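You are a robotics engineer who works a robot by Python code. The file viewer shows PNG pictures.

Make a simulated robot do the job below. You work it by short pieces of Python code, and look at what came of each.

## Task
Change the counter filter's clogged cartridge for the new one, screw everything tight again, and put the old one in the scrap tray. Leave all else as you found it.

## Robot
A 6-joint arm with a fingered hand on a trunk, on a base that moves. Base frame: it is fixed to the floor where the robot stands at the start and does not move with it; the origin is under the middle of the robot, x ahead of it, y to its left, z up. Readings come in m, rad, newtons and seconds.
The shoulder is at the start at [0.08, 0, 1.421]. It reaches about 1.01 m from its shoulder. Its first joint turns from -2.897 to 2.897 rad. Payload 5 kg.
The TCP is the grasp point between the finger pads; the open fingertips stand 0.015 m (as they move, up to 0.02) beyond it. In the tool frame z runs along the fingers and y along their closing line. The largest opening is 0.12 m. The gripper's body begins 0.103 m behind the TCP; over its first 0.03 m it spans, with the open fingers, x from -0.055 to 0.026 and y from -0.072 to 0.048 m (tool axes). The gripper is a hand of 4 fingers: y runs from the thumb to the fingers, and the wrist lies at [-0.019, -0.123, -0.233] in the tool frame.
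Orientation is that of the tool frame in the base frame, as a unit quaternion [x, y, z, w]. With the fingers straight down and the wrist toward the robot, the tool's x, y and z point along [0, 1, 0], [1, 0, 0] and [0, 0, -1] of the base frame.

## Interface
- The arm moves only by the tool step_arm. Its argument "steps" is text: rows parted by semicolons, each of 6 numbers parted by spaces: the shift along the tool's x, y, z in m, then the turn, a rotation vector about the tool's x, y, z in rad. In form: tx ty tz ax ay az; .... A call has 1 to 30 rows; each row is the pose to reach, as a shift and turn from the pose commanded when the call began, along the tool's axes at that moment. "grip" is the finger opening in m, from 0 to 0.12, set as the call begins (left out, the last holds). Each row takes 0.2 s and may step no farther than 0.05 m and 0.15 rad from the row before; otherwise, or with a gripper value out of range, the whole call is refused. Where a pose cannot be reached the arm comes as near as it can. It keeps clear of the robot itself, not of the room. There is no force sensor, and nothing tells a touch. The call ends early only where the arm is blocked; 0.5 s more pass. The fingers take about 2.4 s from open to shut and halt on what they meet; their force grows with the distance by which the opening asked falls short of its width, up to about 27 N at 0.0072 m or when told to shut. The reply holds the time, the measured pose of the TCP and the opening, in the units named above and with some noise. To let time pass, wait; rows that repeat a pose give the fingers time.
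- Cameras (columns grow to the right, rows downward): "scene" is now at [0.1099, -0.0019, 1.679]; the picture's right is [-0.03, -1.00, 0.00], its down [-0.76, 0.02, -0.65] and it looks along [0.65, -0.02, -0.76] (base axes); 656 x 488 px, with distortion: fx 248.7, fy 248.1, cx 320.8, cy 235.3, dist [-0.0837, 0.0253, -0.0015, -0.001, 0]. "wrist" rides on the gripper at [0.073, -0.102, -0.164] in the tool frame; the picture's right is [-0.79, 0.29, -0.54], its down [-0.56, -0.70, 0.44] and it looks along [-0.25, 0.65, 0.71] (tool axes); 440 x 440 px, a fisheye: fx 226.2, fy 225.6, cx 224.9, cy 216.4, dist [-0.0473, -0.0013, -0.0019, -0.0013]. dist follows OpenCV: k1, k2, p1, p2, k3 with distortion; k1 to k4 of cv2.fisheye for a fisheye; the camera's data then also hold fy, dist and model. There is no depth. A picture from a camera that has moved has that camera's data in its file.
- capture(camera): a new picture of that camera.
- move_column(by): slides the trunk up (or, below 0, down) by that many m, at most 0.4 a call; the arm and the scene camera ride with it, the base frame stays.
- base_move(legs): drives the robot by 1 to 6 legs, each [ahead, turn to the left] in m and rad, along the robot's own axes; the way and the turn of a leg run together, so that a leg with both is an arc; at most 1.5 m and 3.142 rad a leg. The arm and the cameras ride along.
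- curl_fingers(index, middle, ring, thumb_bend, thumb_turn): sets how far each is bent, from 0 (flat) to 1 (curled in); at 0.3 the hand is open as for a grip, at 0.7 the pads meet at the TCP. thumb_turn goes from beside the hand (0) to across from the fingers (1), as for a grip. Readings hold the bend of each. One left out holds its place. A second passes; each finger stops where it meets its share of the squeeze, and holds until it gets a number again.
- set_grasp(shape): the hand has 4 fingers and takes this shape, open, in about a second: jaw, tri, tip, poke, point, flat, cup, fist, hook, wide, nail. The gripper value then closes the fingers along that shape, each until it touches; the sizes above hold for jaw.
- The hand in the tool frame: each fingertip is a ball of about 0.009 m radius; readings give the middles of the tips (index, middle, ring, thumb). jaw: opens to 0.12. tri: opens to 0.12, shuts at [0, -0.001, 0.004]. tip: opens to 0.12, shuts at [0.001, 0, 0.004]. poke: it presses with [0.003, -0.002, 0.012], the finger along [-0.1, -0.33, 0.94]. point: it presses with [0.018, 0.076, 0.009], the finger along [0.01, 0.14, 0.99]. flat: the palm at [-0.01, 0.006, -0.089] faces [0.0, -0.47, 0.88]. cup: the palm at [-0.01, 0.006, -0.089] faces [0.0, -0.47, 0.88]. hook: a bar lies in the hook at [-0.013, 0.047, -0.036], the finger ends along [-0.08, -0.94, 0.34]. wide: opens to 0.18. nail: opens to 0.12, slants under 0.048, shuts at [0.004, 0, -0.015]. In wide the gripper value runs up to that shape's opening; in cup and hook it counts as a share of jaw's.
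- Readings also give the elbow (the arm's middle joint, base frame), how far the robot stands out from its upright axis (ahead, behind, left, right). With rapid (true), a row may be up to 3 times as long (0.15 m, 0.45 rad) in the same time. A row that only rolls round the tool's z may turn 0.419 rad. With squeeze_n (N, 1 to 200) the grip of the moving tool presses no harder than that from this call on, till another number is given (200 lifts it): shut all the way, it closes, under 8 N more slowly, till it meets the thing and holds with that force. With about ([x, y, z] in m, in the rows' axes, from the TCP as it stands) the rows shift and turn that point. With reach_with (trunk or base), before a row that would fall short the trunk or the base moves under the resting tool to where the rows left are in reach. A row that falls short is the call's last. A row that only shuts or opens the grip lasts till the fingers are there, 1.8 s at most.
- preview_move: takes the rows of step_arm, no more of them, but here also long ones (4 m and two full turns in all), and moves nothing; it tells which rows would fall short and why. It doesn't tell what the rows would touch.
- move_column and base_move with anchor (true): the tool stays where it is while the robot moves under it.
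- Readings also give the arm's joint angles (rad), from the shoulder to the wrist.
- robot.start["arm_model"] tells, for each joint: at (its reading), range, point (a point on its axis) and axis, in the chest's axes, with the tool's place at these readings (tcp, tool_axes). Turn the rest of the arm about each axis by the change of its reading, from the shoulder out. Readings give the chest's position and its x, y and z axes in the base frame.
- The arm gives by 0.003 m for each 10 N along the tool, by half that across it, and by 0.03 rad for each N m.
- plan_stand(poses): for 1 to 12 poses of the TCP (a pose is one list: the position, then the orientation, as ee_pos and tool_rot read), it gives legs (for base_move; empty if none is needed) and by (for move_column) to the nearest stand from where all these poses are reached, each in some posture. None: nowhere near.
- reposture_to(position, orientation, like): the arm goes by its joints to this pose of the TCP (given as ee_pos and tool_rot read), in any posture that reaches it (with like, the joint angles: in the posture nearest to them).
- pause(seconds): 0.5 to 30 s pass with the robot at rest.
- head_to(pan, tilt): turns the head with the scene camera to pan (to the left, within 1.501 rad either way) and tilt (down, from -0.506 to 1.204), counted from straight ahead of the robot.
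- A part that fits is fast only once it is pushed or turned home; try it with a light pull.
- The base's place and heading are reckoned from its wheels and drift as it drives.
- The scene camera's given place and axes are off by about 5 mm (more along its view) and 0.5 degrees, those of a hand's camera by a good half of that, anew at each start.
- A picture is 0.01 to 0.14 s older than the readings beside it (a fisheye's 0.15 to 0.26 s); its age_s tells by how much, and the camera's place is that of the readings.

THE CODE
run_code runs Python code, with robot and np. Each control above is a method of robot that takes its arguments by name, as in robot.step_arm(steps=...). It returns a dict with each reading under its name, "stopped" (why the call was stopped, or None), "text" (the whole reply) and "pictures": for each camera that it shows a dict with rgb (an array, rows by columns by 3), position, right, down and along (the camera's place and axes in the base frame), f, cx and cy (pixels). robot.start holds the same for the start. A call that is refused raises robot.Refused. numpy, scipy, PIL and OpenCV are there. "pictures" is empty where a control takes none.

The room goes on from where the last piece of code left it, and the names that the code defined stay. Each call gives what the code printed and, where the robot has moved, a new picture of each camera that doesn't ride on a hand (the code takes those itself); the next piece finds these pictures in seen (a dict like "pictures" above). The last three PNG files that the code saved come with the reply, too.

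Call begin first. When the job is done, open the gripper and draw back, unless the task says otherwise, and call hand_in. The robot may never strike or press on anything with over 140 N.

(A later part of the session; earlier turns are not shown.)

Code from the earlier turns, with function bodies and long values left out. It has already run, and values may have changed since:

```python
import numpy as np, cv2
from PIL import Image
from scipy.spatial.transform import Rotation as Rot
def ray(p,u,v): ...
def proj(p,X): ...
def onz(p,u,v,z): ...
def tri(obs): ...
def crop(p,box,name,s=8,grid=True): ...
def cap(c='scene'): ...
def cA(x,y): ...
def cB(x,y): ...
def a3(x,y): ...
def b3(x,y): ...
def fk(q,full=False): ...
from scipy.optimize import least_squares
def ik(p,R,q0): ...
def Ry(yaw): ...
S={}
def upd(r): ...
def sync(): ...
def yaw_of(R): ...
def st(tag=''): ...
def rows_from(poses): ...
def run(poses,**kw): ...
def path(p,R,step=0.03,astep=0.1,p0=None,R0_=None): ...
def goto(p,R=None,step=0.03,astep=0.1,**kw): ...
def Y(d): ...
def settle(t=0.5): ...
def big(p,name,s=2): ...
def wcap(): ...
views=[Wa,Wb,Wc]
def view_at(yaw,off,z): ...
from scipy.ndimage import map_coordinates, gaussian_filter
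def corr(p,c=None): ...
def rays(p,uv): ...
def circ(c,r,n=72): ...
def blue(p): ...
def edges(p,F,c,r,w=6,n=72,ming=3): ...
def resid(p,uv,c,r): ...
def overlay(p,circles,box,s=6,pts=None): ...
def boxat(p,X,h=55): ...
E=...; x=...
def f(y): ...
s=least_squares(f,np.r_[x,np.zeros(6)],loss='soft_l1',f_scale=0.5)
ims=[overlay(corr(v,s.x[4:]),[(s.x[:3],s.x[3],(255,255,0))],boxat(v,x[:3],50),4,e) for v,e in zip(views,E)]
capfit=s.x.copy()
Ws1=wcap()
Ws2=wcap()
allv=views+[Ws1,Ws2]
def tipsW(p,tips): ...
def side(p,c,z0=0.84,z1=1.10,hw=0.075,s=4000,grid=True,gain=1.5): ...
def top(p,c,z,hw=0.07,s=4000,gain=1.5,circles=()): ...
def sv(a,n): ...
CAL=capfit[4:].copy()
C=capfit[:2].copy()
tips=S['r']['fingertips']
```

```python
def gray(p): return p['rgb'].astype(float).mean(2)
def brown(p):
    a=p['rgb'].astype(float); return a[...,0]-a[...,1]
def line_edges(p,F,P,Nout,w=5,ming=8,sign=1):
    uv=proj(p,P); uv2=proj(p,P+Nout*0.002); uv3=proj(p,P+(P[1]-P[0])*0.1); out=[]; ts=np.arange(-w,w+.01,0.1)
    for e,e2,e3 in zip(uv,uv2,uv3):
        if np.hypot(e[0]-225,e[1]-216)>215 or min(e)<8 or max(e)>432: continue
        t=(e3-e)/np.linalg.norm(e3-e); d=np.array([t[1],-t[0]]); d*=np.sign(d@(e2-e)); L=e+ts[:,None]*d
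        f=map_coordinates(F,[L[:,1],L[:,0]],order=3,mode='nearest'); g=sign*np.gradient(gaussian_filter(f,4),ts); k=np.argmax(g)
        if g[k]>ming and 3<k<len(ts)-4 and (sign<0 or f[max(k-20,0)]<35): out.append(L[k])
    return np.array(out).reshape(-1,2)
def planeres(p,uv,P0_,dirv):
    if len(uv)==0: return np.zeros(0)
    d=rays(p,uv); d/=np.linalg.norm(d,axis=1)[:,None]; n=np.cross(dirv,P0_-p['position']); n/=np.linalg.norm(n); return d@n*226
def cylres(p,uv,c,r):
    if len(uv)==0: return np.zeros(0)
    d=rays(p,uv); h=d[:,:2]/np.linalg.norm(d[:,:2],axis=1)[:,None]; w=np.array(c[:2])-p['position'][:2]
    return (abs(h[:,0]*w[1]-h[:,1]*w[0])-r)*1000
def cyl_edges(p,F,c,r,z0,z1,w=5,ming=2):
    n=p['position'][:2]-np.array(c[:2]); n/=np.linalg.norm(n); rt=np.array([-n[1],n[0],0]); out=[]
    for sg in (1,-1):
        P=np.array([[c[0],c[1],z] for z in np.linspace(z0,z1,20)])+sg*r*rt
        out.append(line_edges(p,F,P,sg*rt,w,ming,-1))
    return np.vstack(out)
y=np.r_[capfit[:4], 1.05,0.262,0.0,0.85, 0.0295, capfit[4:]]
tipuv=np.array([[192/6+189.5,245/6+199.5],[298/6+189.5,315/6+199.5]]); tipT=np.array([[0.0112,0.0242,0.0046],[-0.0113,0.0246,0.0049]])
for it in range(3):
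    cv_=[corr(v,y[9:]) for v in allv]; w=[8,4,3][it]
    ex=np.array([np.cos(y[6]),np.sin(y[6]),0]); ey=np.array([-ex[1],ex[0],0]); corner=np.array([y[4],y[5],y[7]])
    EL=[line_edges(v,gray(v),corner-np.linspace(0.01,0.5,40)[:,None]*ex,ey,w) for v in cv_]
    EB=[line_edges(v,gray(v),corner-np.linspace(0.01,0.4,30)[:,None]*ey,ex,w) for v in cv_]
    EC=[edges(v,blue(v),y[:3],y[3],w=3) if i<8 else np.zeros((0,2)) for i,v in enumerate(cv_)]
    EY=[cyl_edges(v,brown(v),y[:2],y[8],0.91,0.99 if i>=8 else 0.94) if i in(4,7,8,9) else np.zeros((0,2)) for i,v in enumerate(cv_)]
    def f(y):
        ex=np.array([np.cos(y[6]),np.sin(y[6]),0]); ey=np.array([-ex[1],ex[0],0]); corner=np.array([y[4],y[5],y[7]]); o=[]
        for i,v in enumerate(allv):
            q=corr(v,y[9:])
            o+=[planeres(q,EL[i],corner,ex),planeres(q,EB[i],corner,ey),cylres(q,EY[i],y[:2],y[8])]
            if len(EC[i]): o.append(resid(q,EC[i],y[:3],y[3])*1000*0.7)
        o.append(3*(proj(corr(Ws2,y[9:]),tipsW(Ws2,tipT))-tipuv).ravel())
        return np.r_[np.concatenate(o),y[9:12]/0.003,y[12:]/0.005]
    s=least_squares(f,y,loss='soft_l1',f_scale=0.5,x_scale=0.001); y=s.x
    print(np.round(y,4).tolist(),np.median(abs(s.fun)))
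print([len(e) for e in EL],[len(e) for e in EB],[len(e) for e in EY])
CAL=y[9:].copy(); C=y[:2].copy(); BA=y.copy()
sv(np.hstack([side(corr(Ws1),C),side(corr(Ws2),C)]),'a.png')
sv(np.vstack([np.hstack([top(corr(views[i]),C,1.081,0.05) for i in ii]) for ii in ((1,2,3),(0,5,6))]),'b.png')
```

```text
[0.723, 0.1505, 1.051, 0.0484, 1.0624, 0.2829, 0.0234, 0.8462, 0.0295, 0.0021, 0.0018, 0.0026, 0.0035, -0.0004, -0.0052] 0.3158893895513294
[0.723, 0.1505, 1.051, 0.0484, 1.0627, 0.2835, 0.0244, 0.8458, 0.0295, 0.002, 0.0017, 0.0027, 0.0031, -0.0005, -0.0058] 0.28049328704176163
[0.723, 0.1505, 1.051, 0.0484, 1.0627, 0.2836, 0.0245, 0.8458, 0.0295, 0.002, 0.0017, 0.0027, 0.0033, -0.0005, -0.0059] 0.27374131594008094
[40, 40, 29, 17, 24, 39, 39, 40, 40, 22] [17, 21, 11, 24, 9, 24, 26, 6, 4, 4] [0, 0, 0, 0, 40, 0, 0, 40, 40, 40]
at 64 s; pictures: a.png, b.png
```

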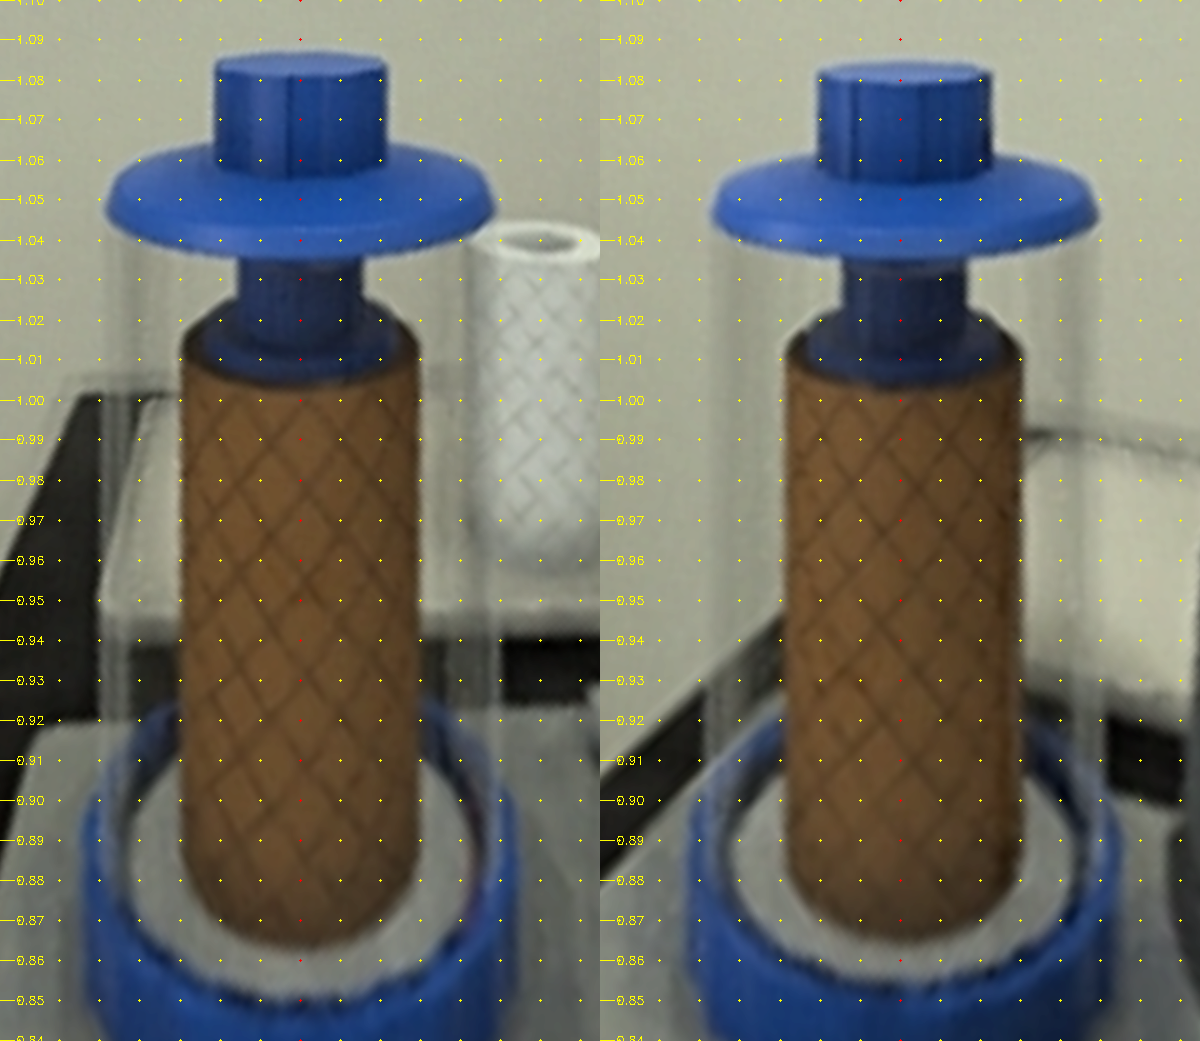

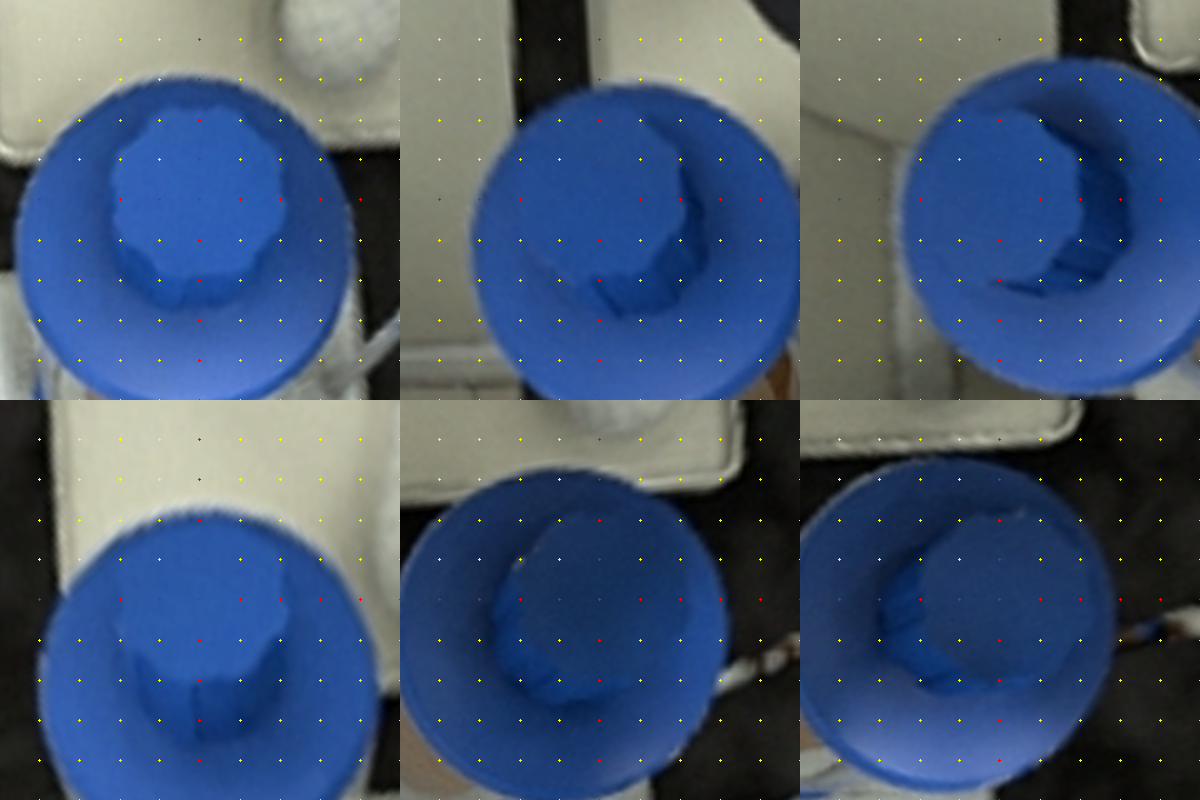

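```python
def jointcheck(p,yaws):
    ch=np.array(S['r']['chest position']); q=np.array([-0.23,0.43,0,1.57,-0.14,-1.37,0.22])
    for yd in yaws:
        qq,e=ik(np.array(p)-ch,Y(yd),q); print(yd,np.round(qq,2),round(e,4))
jointcheck([C[0],C[1],1.077],[-80,-70,-60,-50,0,80,90,100,110])
jointcheck([C[0],C[1],1.28],[-30,-20,0,20,40,60])
goto([0.58,0.0,1.13],Y(35)); 
goto([C[0],C[1],1.13],Y(-50),grip=0.075); settle(); st()
print(S['r']['text'])
```

```text
-80 [-0.46  0.65  0.    1.23 -0.69 -1.99  1.6 ] 0.0
-70 [-0.46  0.6   0.    1.34 -0.69 -1.92  1.43] 0.0
-60 [-0.45  0.54  0.    1.44 -0.67 -1.85  1.26] 0.0
-50 [-0.44  0.49  0.    1.52 -0.64 -1.77  1.1 ] 0.0
0 [-0.28  0.35  0.    1.76 -0.17 -1.48  0.24] 0.0
80 [-0.05  0.59  0.    1.35  0.64 -1.74 -1.18] 0.0
90 [-0.05  0.65  0.    1.24  0.66 -1.8  -1.34] 0.0
100 [-0.05  0.71  0.    1.13  0.67 -1.86 -1.5 ] 0.0
110 [-0.07  0.78  0.    1.    0.66 -1.91 -1.67] 0.0
-30 [-0.39  0.68  0.    1.85 -0.57 -2.01  0.53] 0.0097
-20 [-0.36  0.68  0.    1.89 -0.45 -2.01  0.4 ] 0.0009
0 [-0.28  0.66  0.    1.95 -0.18 -1.97  0.15] 0.0
20 [-0.19  0.66  0.    1.93  0.1  -1.95 -0.09] 0.0
40 [-0.11  0.7   0.    1.85  0.37 -1.96 -0.34] 0.0
60 [-0.07  0.75  0.    1.72  0.58 -2.   -0.6 ] 0.0
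 t 69.3 p [0.7235 0.15   1.1302] yaw -50.0 err mm [ 0.5 -0.5  0.2] rot [-0.002 -0.001 -0.   ] open 0.0716 stopped None
time_s: 69.3
ee_pos: [0.7235, 0.15, 1.1302]
tool_rot: [0.94, 0.342, 0.0, 0.001]
opening: 0.0716
shape: tri
bend: [0.46, 0.45, 0.95, 0.48, 0.99]
fingertips: [[0.0105, 0.0455, 0.0046], [-0.0103, 0.0456, 0.005], [-0.0332, -0.0077, -0.066], [0.0001, -0.0474, 0.0028]]
joint angles: [-0.435, 0.541, 0.0, 1.606, -0.654, -1.878, 1.016]
elbow: [0.3506, 0.1019, 1.2132]
trunk travel left (down, up): [-0.819, 0.021]
robot x, y, heading: [0.0527, -0.0014, 0.001]
stands out: [0.736, 0.296, 0.338, 0.338]
chest position: [0.0509, 0.0007, 1.5392]
chest axes: [[1.0, 0.0003, -0.0002], [-0.0003, 1.0, -0.0003], [0.0002, 0.0003, 1.0]]
head pan, tilt: [0.0, 0.602]
at 69 s; pictures: scene
```

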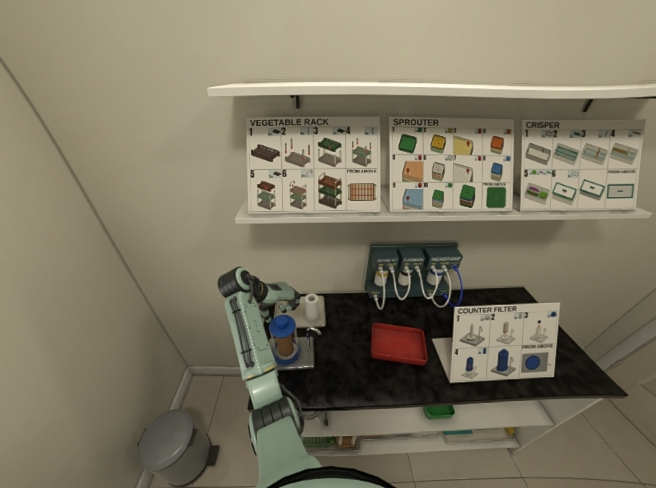

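```python
def P(yaw,z,off=(0,0.001),c=None):
    c=C if c is None else c
    R=Y(yaw); p=np.array([c[0],c[1],z])-R@np.array([off[0],off[1],0]); return p,R
def hold(n=2,**kw): return run([(S['cp'],S['cR'])]*n,**kw)
def tipfit():
    t=np.array(S['r']['fingertips'])[[0,1,3]]
    A=np.c_[2*t[:,:2],np.ones(3)]; s=np.linalg.solve(A,(t[:,:2]**2).sum(1)); r=np.sqrt(s[2]+s[0]**2+s[1]**2)
    w=S['p']+S['R']@np.array([s[0],s[1],t[:,2].mean()])
    print('  tips',t.tolist(),'centre tool',np.round(s[:2]*1000,1),'r',round((r-0.009)*1000,1),'world',np.round(w,4))
    return w
goto(*P(-50,1.077),step=0.015); settle(); st()
W=wcap(); a=overlay(corr(W),[([*C,1.083],0.0215,(255,255,0))],(140,180,320,360),4)
hold(3,grip=0.0,squeeze_n=5); settle(); st(); tipfit()
W=wcap(); b=overlay(corr(W),[([*C,1.083],0.0215,(255,255,0))],(140,180,320,360),4)
sv(np.hstack([a,b]),'a.png')
```

```text
t 71.0 p [0.7217 0.1508 1.0771] yaw -50.0 err mm [-0.6 -0.5  0.1] rot [-0.002 -0.001 -0.   ] open 0.0716 stopped None
 t 74.0 p [0.7216 0.1501 1.0785] yaw -49.9 err mm [-0.7 -1.2  1.5] rot [0.    0.    0.002] open 0.0376 stopped None
  tips [[0.0113, 0.0262, 0.0055], [-0.0107, 0.0268, 0.0057], [0.0003, -0.0298, 0.0028]] centre tool [-0.4 -0.6] r 20.2 world [0.7209 0.1503 1.0738]
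at 74 s; pictures: scene, a.png
```

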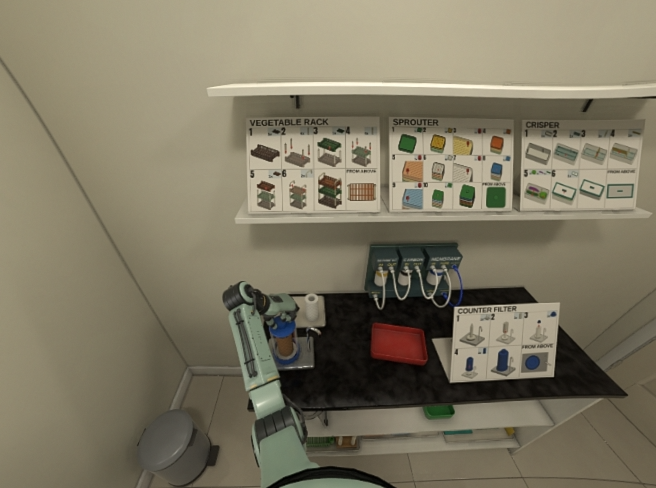

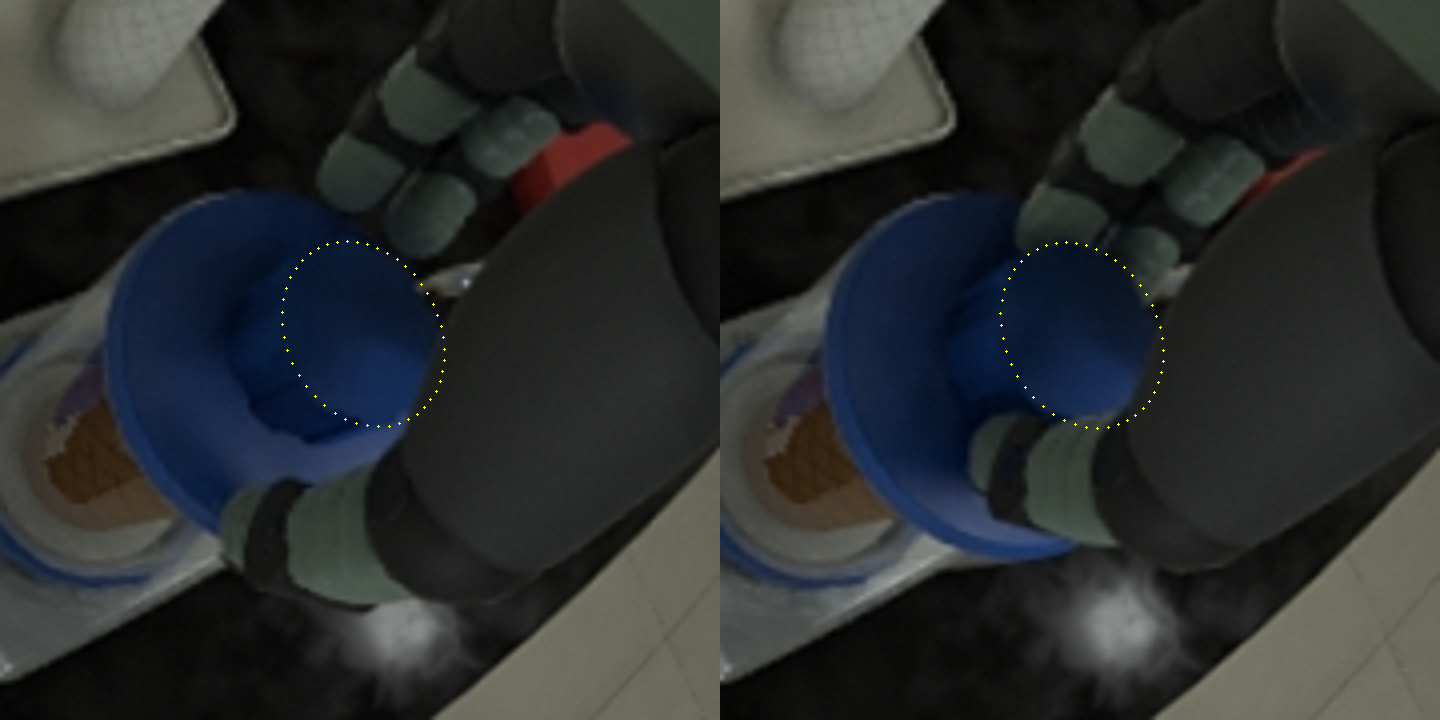

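```python
C=np.array([0.7225,0.1505])
def turn(y0,y1,z0,z1,off=(0,0),dstep=6,c=None,**kw):
    n=max(1,int(np.ceil(abs(y1-y0)/dstep)))
    return run([P(y0+(y1-y0)*k/n,z0+(z1-z0)*k/n,off,c) for k in range(1,n+1)],**kw)
def enh(a,g=2.0): return (255*np.clip(a/255.*g,0,1)**0.8).astype(np.uint8)
def zoom(W,box=(120,180,320,380),s=3,g=1.8): return enh(overlay(W,[],box,s),g)
goto(*P(-50,1.077,(0,0)))
hold(3,grip=0.0,squeeze_n=200); settle(); st(); tipfit()
W_a=wcap()
turn(-50,-14,1.077,1.0773,dstep=3); settle(); st(); tipfit()
W_b=wcap()
sv(np.hstack([zoom(W_a),zoom(W_b)]),'a.png')
sv(np.hstack([top(corr(W_a),C,0.868,0.15,2000),top(corr(W_b),C,0.868,0.15,2000)]),'b.png')
```

```text
t 75.6 p [0.7215 0.15   1.0784] yaw -50.0 err mm [-1.  -0.5  1.4] rot [-0.002 -0.001 -0.   ] open 0.0327 stopped None
  tips [[0.012, 0.0258, 0.0053], [-0.0112, 0.026, 0.0056], [0.0001, -0.0285, 0.0031]] centre tool [ 0.2 -0.1] r 19.4 world [0.7216 0.1502 1.0737]
 t 78.8 p [0.7234 0.1503 1.0781] yaw -13.8 err mm [ 0.9 -0.2  0.8] rot [-0.006 -0.005  0.003] open 0.0327 stopped None
  tips [[0.0115, 0.0242, 0.0033], [-0.0114, 0.0255, 0.005], [-0.0035, -0.0269, 0.0037]] centre tool [-1.3  0.2] r 18.2 world [0.7233 0.1489 1.0741]
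at 79 s; pictures: scene, a.png, b.png
```

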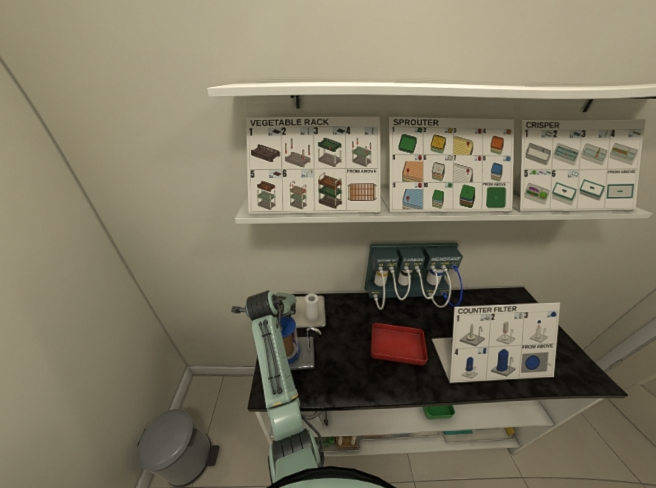

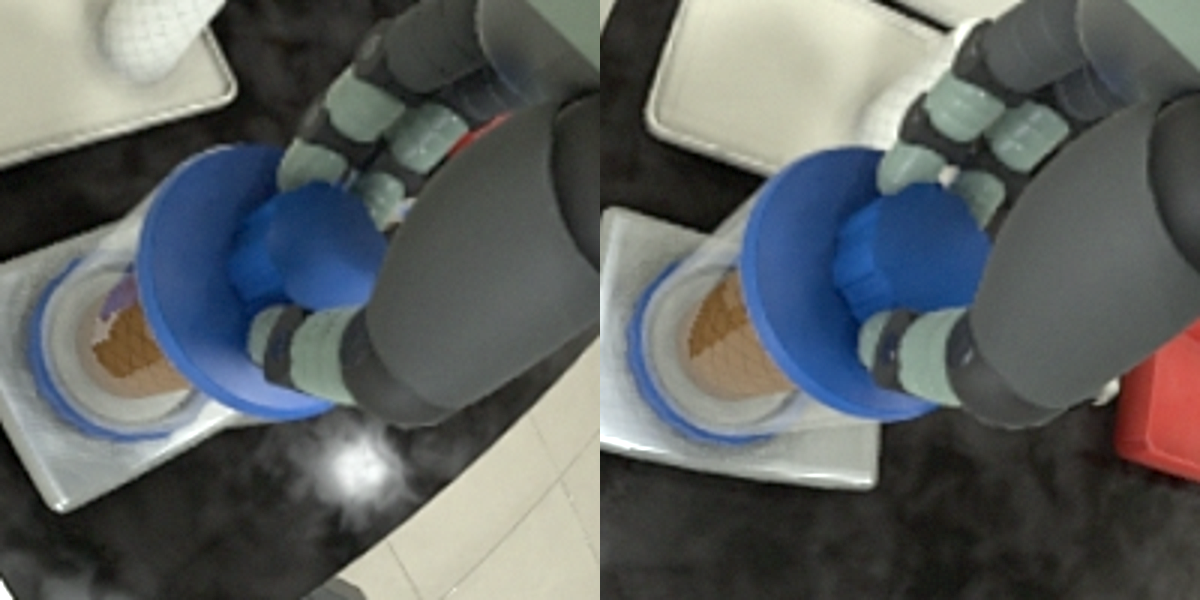

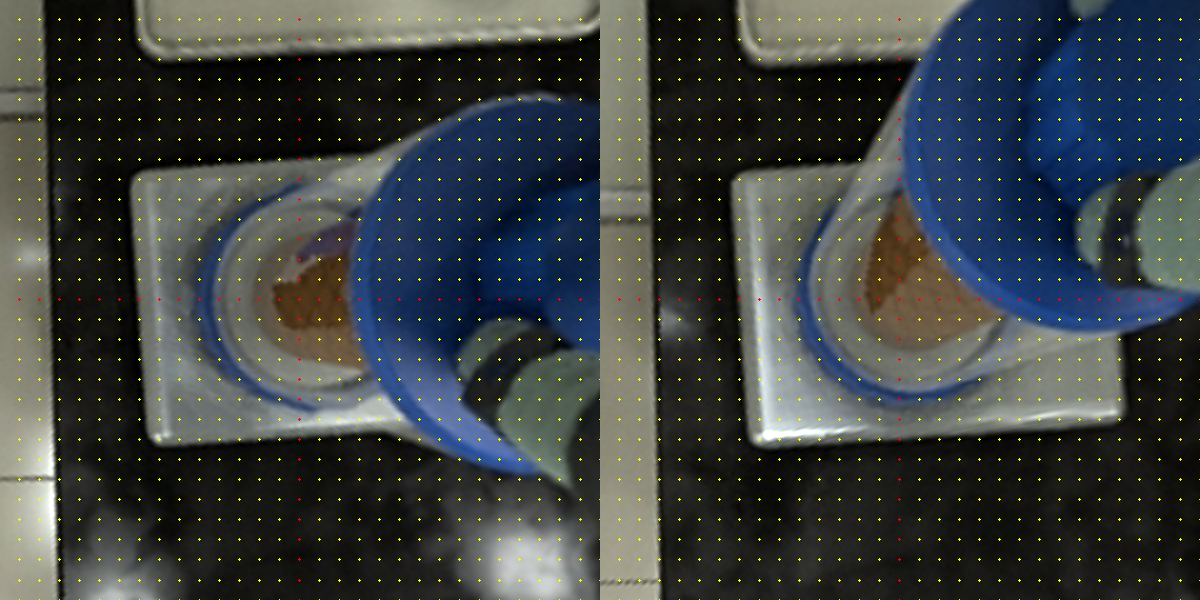

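```python
ims=[zoom(W_b,(175,225,265,305),5,2.5)]
yw=-14
for k in range(3):
    turn(yw,yw+12,1.0773,1.0774,dstep=3); yw+=12; settle(); st(); tipfit()
    W=wcap(); ims.append(zoom(W,(175,225,265,305),5,2.5))
sv(np.vstack([np.hstack(ims[:2]),np.hstack(ims[2:])]),'a.png')
```

```text
t 80.4 p [0.7218 0.1499 1.0775] yaw -2.3 err mm [-0.7 -0.6  0.1] rot [-0.006 -0.003 -0.005] open 0.0327 stopped None
  tips [[0.0115, 0.0242, 0.0033], [-0.0117, 0.0249, 0.0054], [-0.0004, -0.0278, 0.003]] centre tool [-0.9 -0.3] r 18.5 world [0.7214 0.149  1.0736]
 t 82.0 p [0.7219 0.1498 1.0777] yaw 10.0 err mm [-0.6 -0.7  0.3] rot [ 0.    -0.006 -0.   ] open 0.0322 stopped None
  tips [[0.0123, 0.0252, 0.0052], [-0.0117, 0.0249, 0.0054], [-0.0004, -0.0278, 0.003]] centre tool [ 0.6 -0. ] r 18.8 world [0.7218 0.1504 1.0732]
 t 83.6 p [0.7226 0.1493 1.0784] yaw 22.0 err mm [ 0.1 -1.2  1. ] rot [-0.002 -0.006  0.   ] open 0.0321 stopped None
  tips [[0.0123, 0.0252, 0.0052], [-0.0117, 0.0249, 0.0054], [0.001, -0.0281, 0.0028]] centre tool [ 0.6 -0.2] r 18.9 world [0.7222 0.1498 1.0739]
at 84 s; pictures: scene, a.png
```

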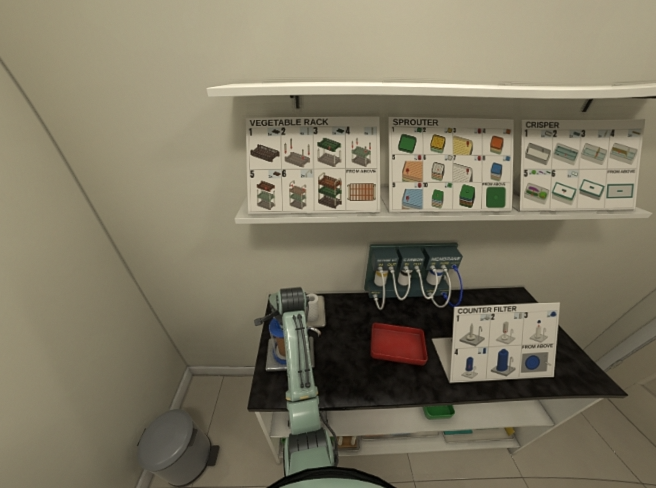

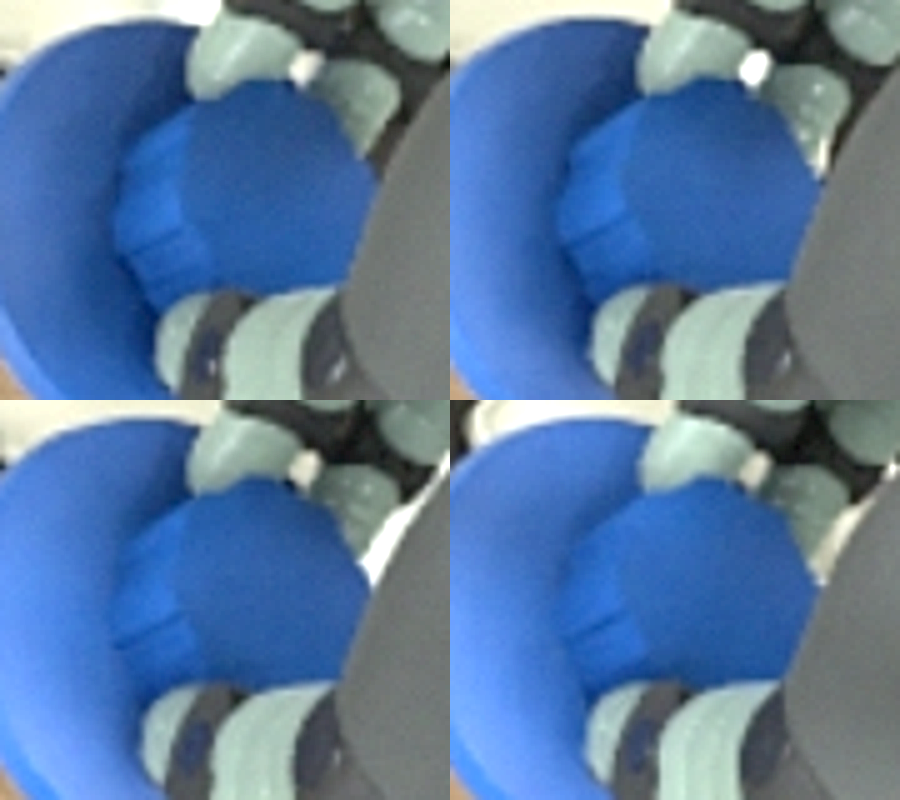

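```python
def fitcap(Ws,z0=1.051,r=0.0484,c=None,show=None):
    c=C if c is None else c
    x=np.array([c[0],c[1],z0]); cv_=[corr(W) for W in Ws]
    for it in range(3):
        E=[]
        for v in cv_:
            e=edges(v,blue(v),x,r,w=6 if it==0 else 3,n=90,ming=4)
            # keep edges whose outside is not part of the hand
            e=np.array([q for q in e if q[0]<200 and not (q[1]>278 and q[1]<320 and q[0]>186)]); E.append(e)
        s=least_squares(lambda x:np.r_[np.concatenate([resid(v,e,x,r) for v,e in zip(cv_,E)])*1000,(x[:2]-c)*1000*0.7],x,loss='soft_l1',f_scale=0.4); x=s.x
    print('  cap',np.round(x,4),'res',round(np.median(abs(s.fun)),2),[len(e) for e in E])
    if show: sv(np.hstack([enh(overlay(v,[(x,r,(255,255,0))],(120,180,320,380),3,e),1.5) for v,e in zip(cv_,E)]),show)
    return x
fitcap([W_a,W_b])
turn(22,94,1.0774,1.0782); settle(); st(); tipfit()
hold(2,grip=0.07); settle(); Wx=wcap()
turn(94,-50,1.0782,1.0782,dstep=8); settle(); st(); Wy=wcap()
fitcap([Wx,Wy],show='a.png')
```

```text
cap [0.7234 0.1502 1.0478] res 0.19 [32, 32]
 t 86.9 p [0.7225 0.1501 1.079 ] yaw 94.0 err mm [ 0.  -0.4  0.8] rot [ 0.    -0.006  0.   ] open 0.0321 stopped None
  tips [[0.0121, 0.0252, 0.0057], [-0.0117, 0.0249, 0.0054], [-0.0002, -0.0287, 0.0032]] centre tool [ 0.5 -0.5] r 19.2 world [0.722  0.1496 1.0742]
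 t 93.7 p [0.7217 0.1507 1.078 ] yaw -50.0 err mm [-0.8  0.2 -0.2] rot [-0.003 -0.003 -0.   ] open 0.0683 stopped None
  cap [0.7238 0.1502 1.0507] res 0.11 [32, 33]
at 94 s; pictures: scene, a.png
```

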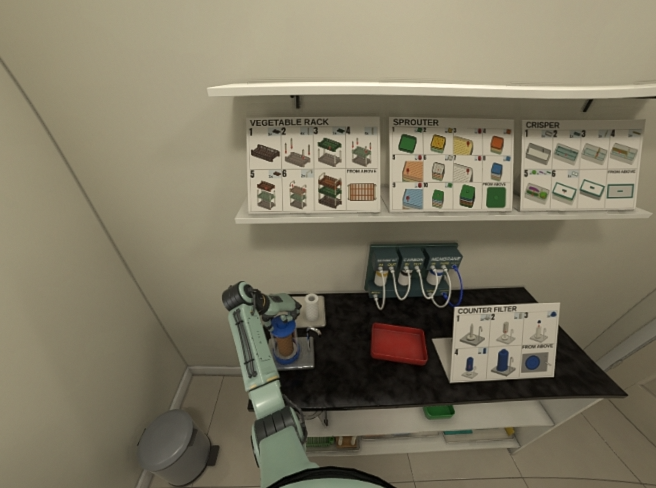

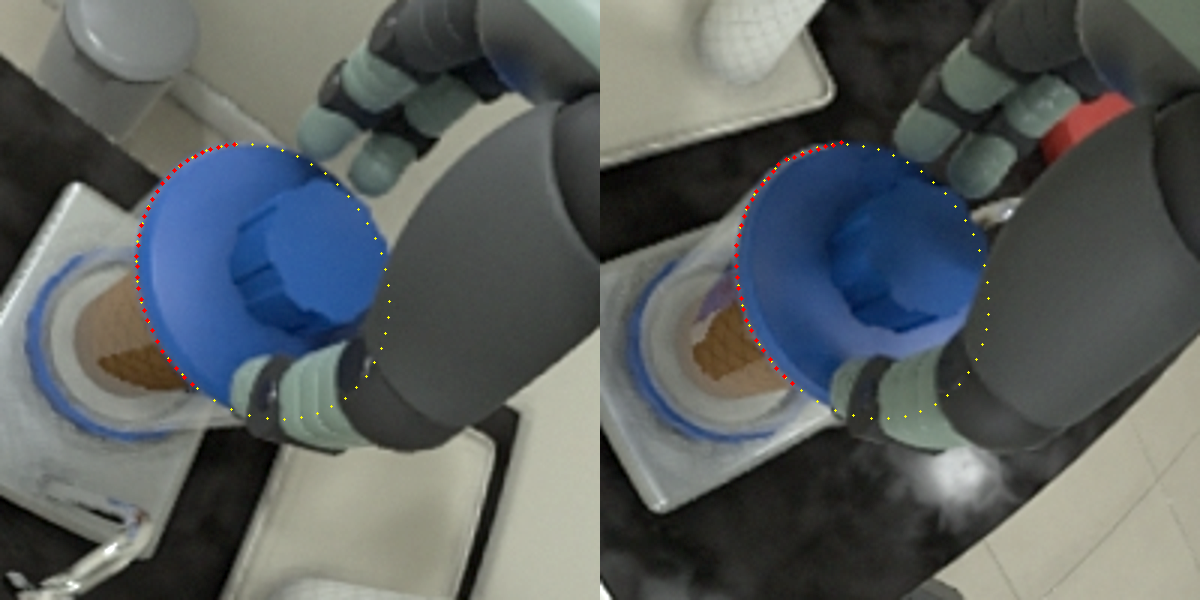

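```python
C=np.array([0.7228,0.1503])
log=[]
def unscrew_stroke(z,dz,sq=15,y0=-50,y1=94,opn=0.07,meas=True):
    goto(*P(y0,z,(0,0)))
    hold(2,grip=0.0,squeeze_n=sq); tipfit()
    turn(y0,y1,z,z+dz); settle(); st('end'); tipfit()
    Wg=wcap()
    hold(2,grip=opn); settle(); Wx=wcap()
    turn(y1,y0,z+dz,z+dz,dstep=8); settle(); Wy=wcap()
    return Wg,Wx,Wy
z=1.078
for k in range(2):
    Wg,Wx,Wy=unscrew_stroke(z,0.0016); x=fitcap([Wx,Wy],show='a.png'); log.append(x); z=x[2]+0.0275
```

```text
tips [[0.0114, 0.026, 0.0047], [-0.0107, 0.0255, 0.0042], [0.0003, -0.0293, 0.0027]] centre tool [ 0.9 -0.7] r 19.6 world [0.7235 0.1506 1.0733]
end t 102.2 p [0.7227 0.1498 1.0786] yaw 94.1 err mm [-0.1 -0.5 -1. ] rot [ 0.    -0.002  0.002] open 0.0364 stopped None
  tips [[0.0119, 0.0249, 0.0048], [-0.0108, 0.0251, 0.004], [0.0002, -0.0296, 0.0026]] centre tool [ 0.3 -1.1] r 19.5 world [0.7225 0.1487 1.0748]
  cap [0.7233 0.1501 1.0519] res 0.11 [32, 32]
  tips [[0.0118, 0.0251, 0.0057], [-0.0107, 0.0263, 0.0036], [-0.0001, -0.0296, 0.0027]] centre tool [-0.9 -0.8] r 19.8 world [0.7215 0.1493 1.0752]
end t 117.3 p [0.7229 0.1514 1.0809] yaw 93.8 err mm [ 0.1  1.1 -0.1] rot [ 0.004 -0.006 -0.004] open 0.0357 stopped None
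  tips [[0.0118, 0.0251, 0.0057], [-0.0111, 0.0255, 0.0037], [-0.0001, -0.0303, 0.0032]] centre tool [-0.1 -1.3] r 20.0 world [0.7231 0.1501 1.0767]
  cap [0.7234 0.1506 1.0525] res 0.43 [34, 33]
at 124 s; pictures: scene, a.png
```

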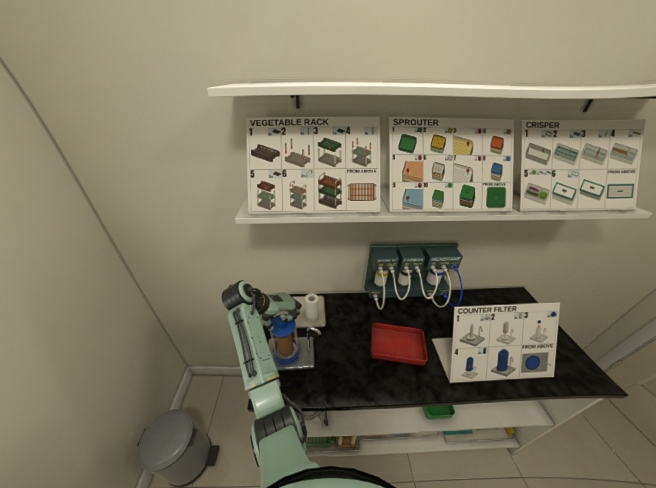

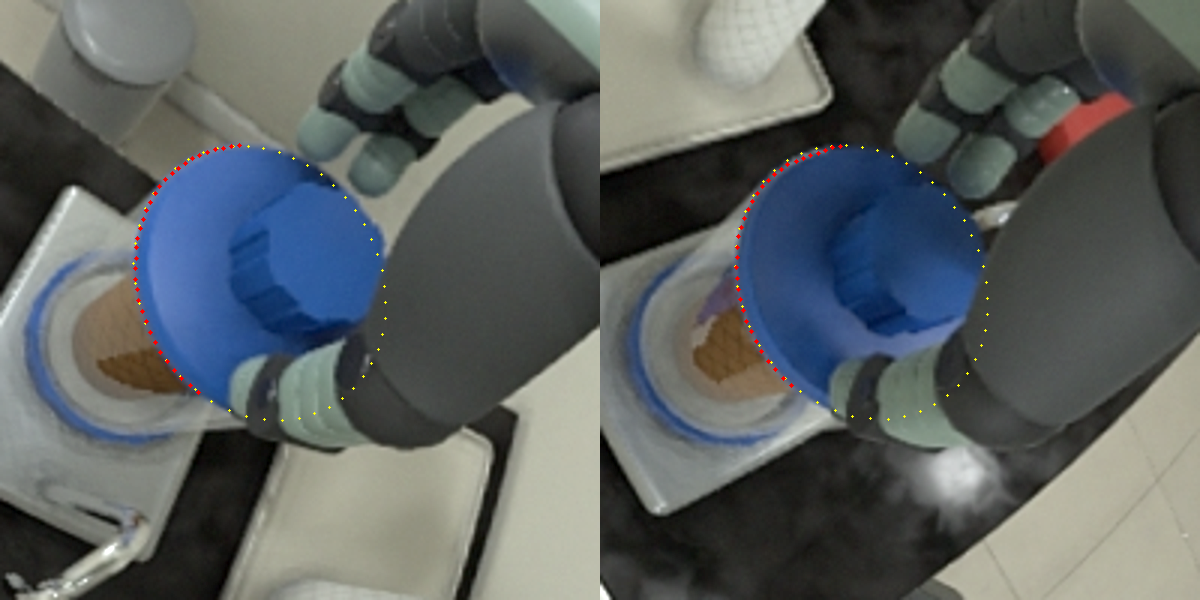

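```python
def relz(W,z0,r=0.0484):
    v=corr(W); c=W['tp'][:2]; x=np.array([c[0],c[1],z0])
    for it in range(3):
        e=edges(v,blue(v),x,r,w=8 if it==0 else 3,n=90,ming=4)
        e=np.array([q for q in e if q[0]<200 and not (q[1]>278 and q[1]<320 and q[0]>186)])
        s=least_squares(lambda zz:resid(v,e,[c[0],c[1],zz[0]],r)*1000,[x[2]],loss='soft_l1',f_scale=0.4); x[2]=s.x[0]
    return x[2]
z=1.080
hold(2,grip=0.0,squeeze_n=10) if False else None
goto(*P(-50,z,(0,0)))
hold(2,grip=0.0,squeeze_n=10); tipfit()
turn(-50,94,z,z+0.0012); settle(); st('end'); tipfit()
W0_=wcap(); print('cap z',relz(W0_,1.053),'tcp',W0_['tp'][2])
goto(*P(94,z+0.0062,(0,0)),step=0.002); settle(); st('pull'); tipfit()
W1_=wcap(); print('cap z',relz(W1_,1.055),'tcp',W1_['tp'][2])
sv(np.hstack([zoom(W0_),zoom(W1_)]),'a.png')
```

```text
tips [[0.0126, 0.0251, 0.0053], [-0.0109, 0.0259, 0.0052], [0.0007, -0.0302, 0.0035]] centre tool [-0.1 -1.1] r 20.1 world [0.7221 0.1506 1.0757]
end t 132.6 p [0.7226 0.1495 1.0824] yaw 93.8 err mm [-0.2 -0.8  1.2] rot [ 0.002 -0.006 -0.004] open 0.0352 stopped None
  tips [[0.0126, 0.0251, 0.0053], [-0.0109, 0.0259, 0.0052], [0.0003, -0.0299, 0.0038]] centre tool [-0.1 -0.9] r 20.0 world [0.7227 0.1486 1.0776]
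cap z 1.05527457859758 tcp 1.0824
pull t 134.0 p [0.7228 0.1495 1.0819] yaw 93.9 err mm [ 0.  -0.8 -4.3] rot [ 0.    -0.004 -0.002] open 0.0346 stopped None
  tips [[0.0126, 0.0251, 0.0053], [-0.0109, 0.0259, 0.0052], [0.0003, -0.0299, 0.0038]] centre tool [-0.1 -0.9] r 20.0 world [0.7229 0.1486 1.0771]
cap z 1.0527919076240444 tcp 1.0819
at 134 s; pictures: scene, a.png
```

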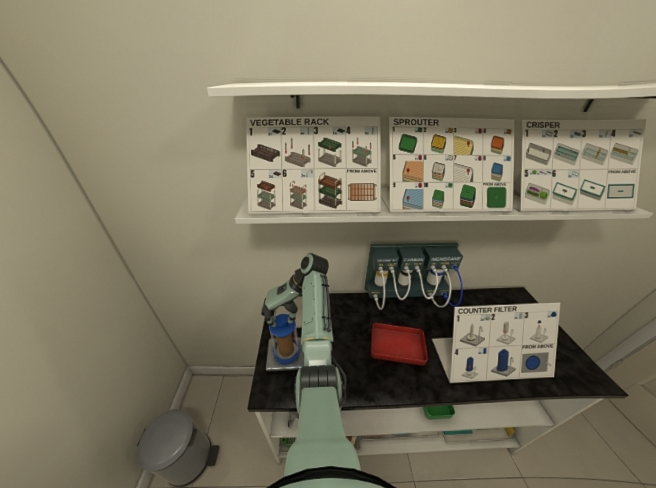

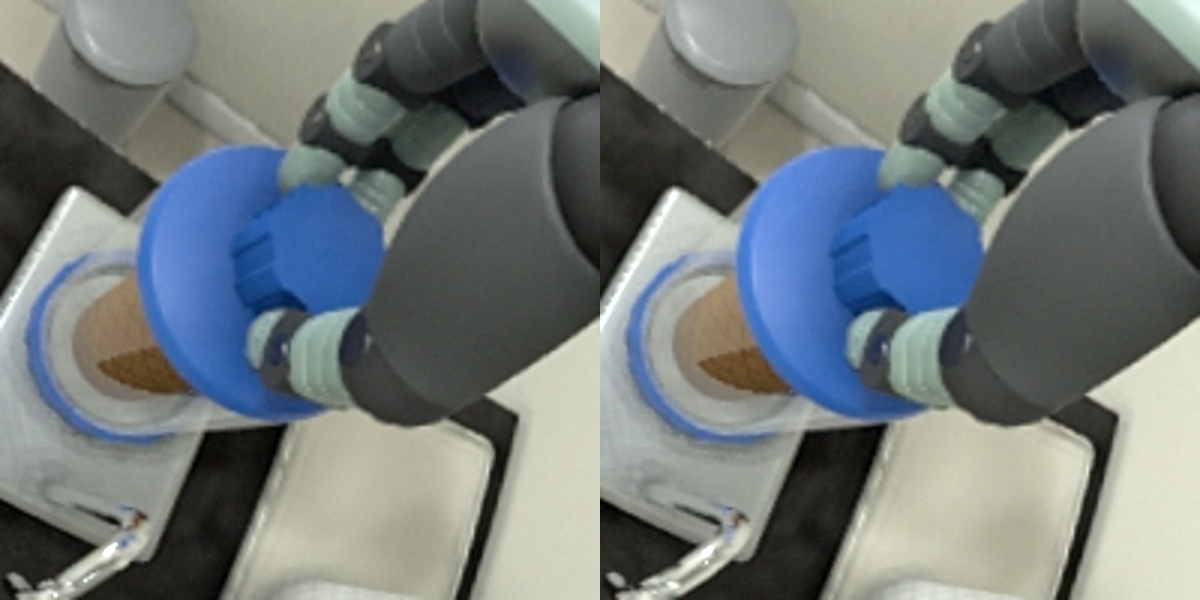

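```python
z=1.0815
goto(*P(94,z,(0,0)))
nstroke=4
def stroke_and_test(z,dz=0.0012,sq=10,y0=-50,y1=94,opn=0.07,pull=0.005):
    hold(2,grip=opn)
    turn(yaw_of(S['cR']),y0,z,z,dstep=8)
    hold(2,grip=0.0,squeeze_n=sq); tipfit()
    turn(y0,y1,z,z+dz); settle(); st('end'); za=S['p'][2]
    goto(*P(y1,z+dz+pull,(0,0)),step=0.002); settle(); st('pull'); zb=S['p'][2]
    free=(zb-za)>0.6*pull
    print('  rise on pull mm',round((zb-za)*1000,1),'free?',free)
    if not free: goto(*P(y1,z+dz,(0,0)))
    return free
for k in range(3):
    free=stroke_and_test(z); nstroke+=1; z+=0.0012
    W=wcap(); print('cap z',relz(W,z-0.028),'tcp',W['tp'][2])
    if free: break
print(nstroke,z); sv(zoom(W),'a.png')
```

```text
tips [[0.0107, 0.0261, 0.0051], [-0.0107, 0.025, 0.0045], [-0.0005, -0.0293, 0.0041]] centre tool [ 1.4 -0.8] r 19.5 world [0.7231 0.1502 1.0767]
end t 148.4 p [0.723  0.1503 1.0833] yaw 94.1 err mm [0.2 0.  0.6] rot [ 0.004 -0.008  0.002] open 0.0359 stopped None
pull t 149.7 p [0.7236 0.1513 1.083 ] yaw 94.1 err mm [ 0.8  1.  -4.7] rot [ 0.004 -0.004  0.002] open 0.0352 stopped None
  rise on pull mm -0.3 free? False
cap z 1.0569044298005073 tcp 1.0838
  tips [[0.012, 0.0263, 0.0048], [-0.0119, 0.0265, 0.0048], [-0.0001, -0.0301, 0.0033]] centre tool [-0.2 -0.6] r 20.5 world [0.7211 0.1486 1.0784]
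end t 163.9 p [0.7222 0.1514 1.0827] yaw 94.0 err mm [-0.6  1.1 -1.2] rot [ 0.002 -0.006  0.   ] open 0.0354 stopped None
pull t 165.1 p [0.723  0.1505 1.0846] yaw 93.8 err mm [ 0.2  0.2 -4.3] rot [ 0.    -0.004 -0.004] open 0.0347 stopped None
  rise on pull mm 1.9 free? False
cap z 1.059196228387538 tcp 1.0836
  tips [[0.0117, 0.0252, 0.0055], [-0.011, 0.0253, 0.0048], [-0.0001, -0.0304, 0.003]] centre tool [ 0.2 -1.4] r 20.0 world [0.7214 0.1502 1.081 ]
end t 179.6 p [0.7222 0.1491 1.0857] yaw 93.9 err mm [-0.6 -1.2  0.6] rot [ 0.002 -0.004 -0.002] open 0.0351 stopped None
pull t 180.9 p [0.7224 0.1504 1.0862] yaw 93.8 err mm [-0.4  0.1 -3.9] rot [ 0.002  0.    -0.004] open 0.0349 stopped None
  rise on pull mm 0.5 free? False
cap z 1.059436921267326 tcp 1.086
7 1.0851000000000002
at 181 s; pictures: scene, a.png
```

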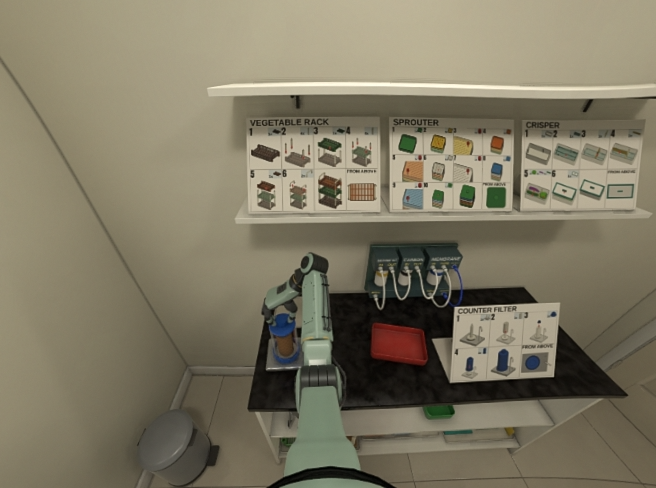

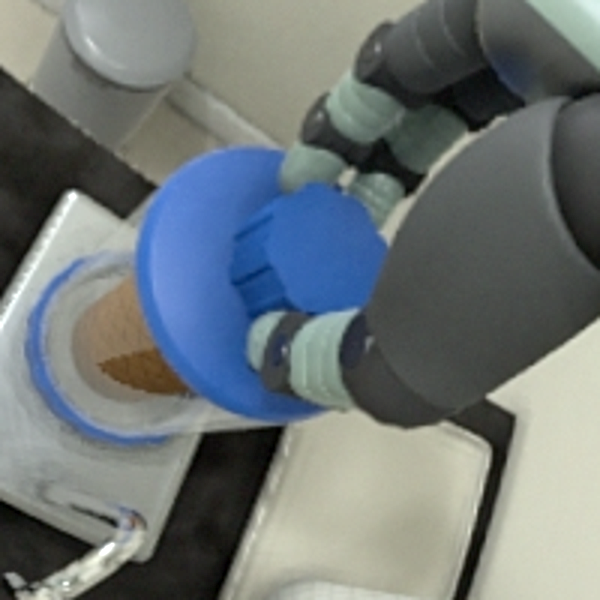

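```python
z=1.086
for k in range(3):
    free=stroke_and_test(z,dz=0.0014); nstroke+=1; z+=0.0014
    W=wcap(); print('cap z',relz(W,z-0.028),'tcp',W['tp'][2])
    if free: break
print(nstroke,z); sv(zoom(W),'a.png')
```

```text
tips [[0.0111, 0.0264, 0.005], [-0.011, 0.0259, 0.0036], [-0.0001, -0.0298, 0.0034]] centre tool [ 0.7 -0.7] r 20.1 world [0.7234 0.151  1.082 ]
end t 195.7 p [0.7228 0.1493 1.0879] yaw 94.1 err mm [ 0.  -1.   0.5] rot [ 0.004 -0.004  0.002] open 0.0354 stopped None
pull t 197.1 p [0.7239 0.1489 1.0936] yaw 94.1 err mm [ 1.1 -1.4  1.2] rot [ 0.002 -0.004  0.002] open 0.0357 stopped None
  rise on pull mm 5.7 free? True
cap z 1.0649668782231014 tcp 1.0936
8 1.0874000000000001
at 197 s; pictures: scene, a.png
```

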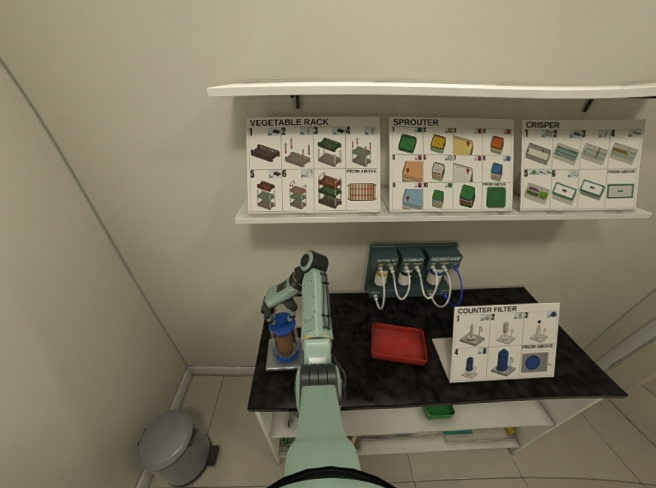

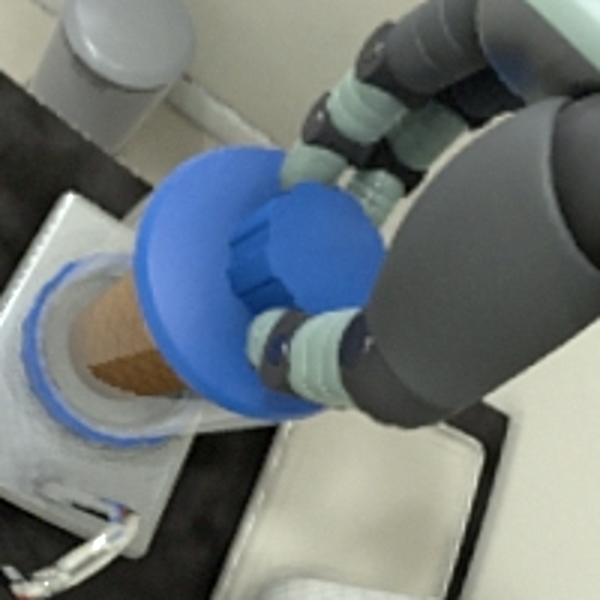

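```python
hold(2,grip=0.0,squeeze_n=16)
goto(*P(94,1.12,(0,0)),step=0.006); settle(); st(); tipfit()
Wl0=wcap()
turn(94,30,1.12,1.12); 
goto(*P(30,1.19,(0,0)),step=0.01); settle(); st(); tipfit()
Wl1=wcap()
sv(np.hstack([zoom(Wl0),zoom(Wl1)]),'a.png')
robot.head_to(pan=0.15,tilt=0.75); 
def szoom(X,h=70,s=7,name='b.png'):
    p=cap(); u,v=proj(p,X)[0].astype(int); sv(enh(crop(p,(u-h,v-h,u+h,v+h),name,s),1.3),name); return p
szoom([C[0],C[1],1.0]);
```

```text
t 199.6 p [0.7223 0.1479 1.1198] yaw 94.1 err mm [-0.5 -2.4 -0.2] rot [ 0.002 -0.004  0.002] open 0.0352 stopped None
  tips [[0.0124, 0.0264, 0.0049], [-0.0115, 0.0247, 0.0051], [0.0004, -0.0293, 0.0033]] centre tool [ 2.3 -0.6] r 19.8 world [0.7201 0.1472 1.1154]
 t 204.5 p [0.7223 0.1491 1.1914] yaw 30.1 err mm [-0.5 -1.2  1.4] rot [0.001 0.002 0.002] open 0.0352 stopped None
  tips [[0.0124, 0.0264, 0.0049], [-0.0115, 0.0247, 0.0051], [-0.0001, -0.0284, 0.0024]] centre tool [ 2.3 -0.1] r 19.4 world [0.7211 0.151  1.1873]
at 206 s; pictures: scene, a.png, b.png
```

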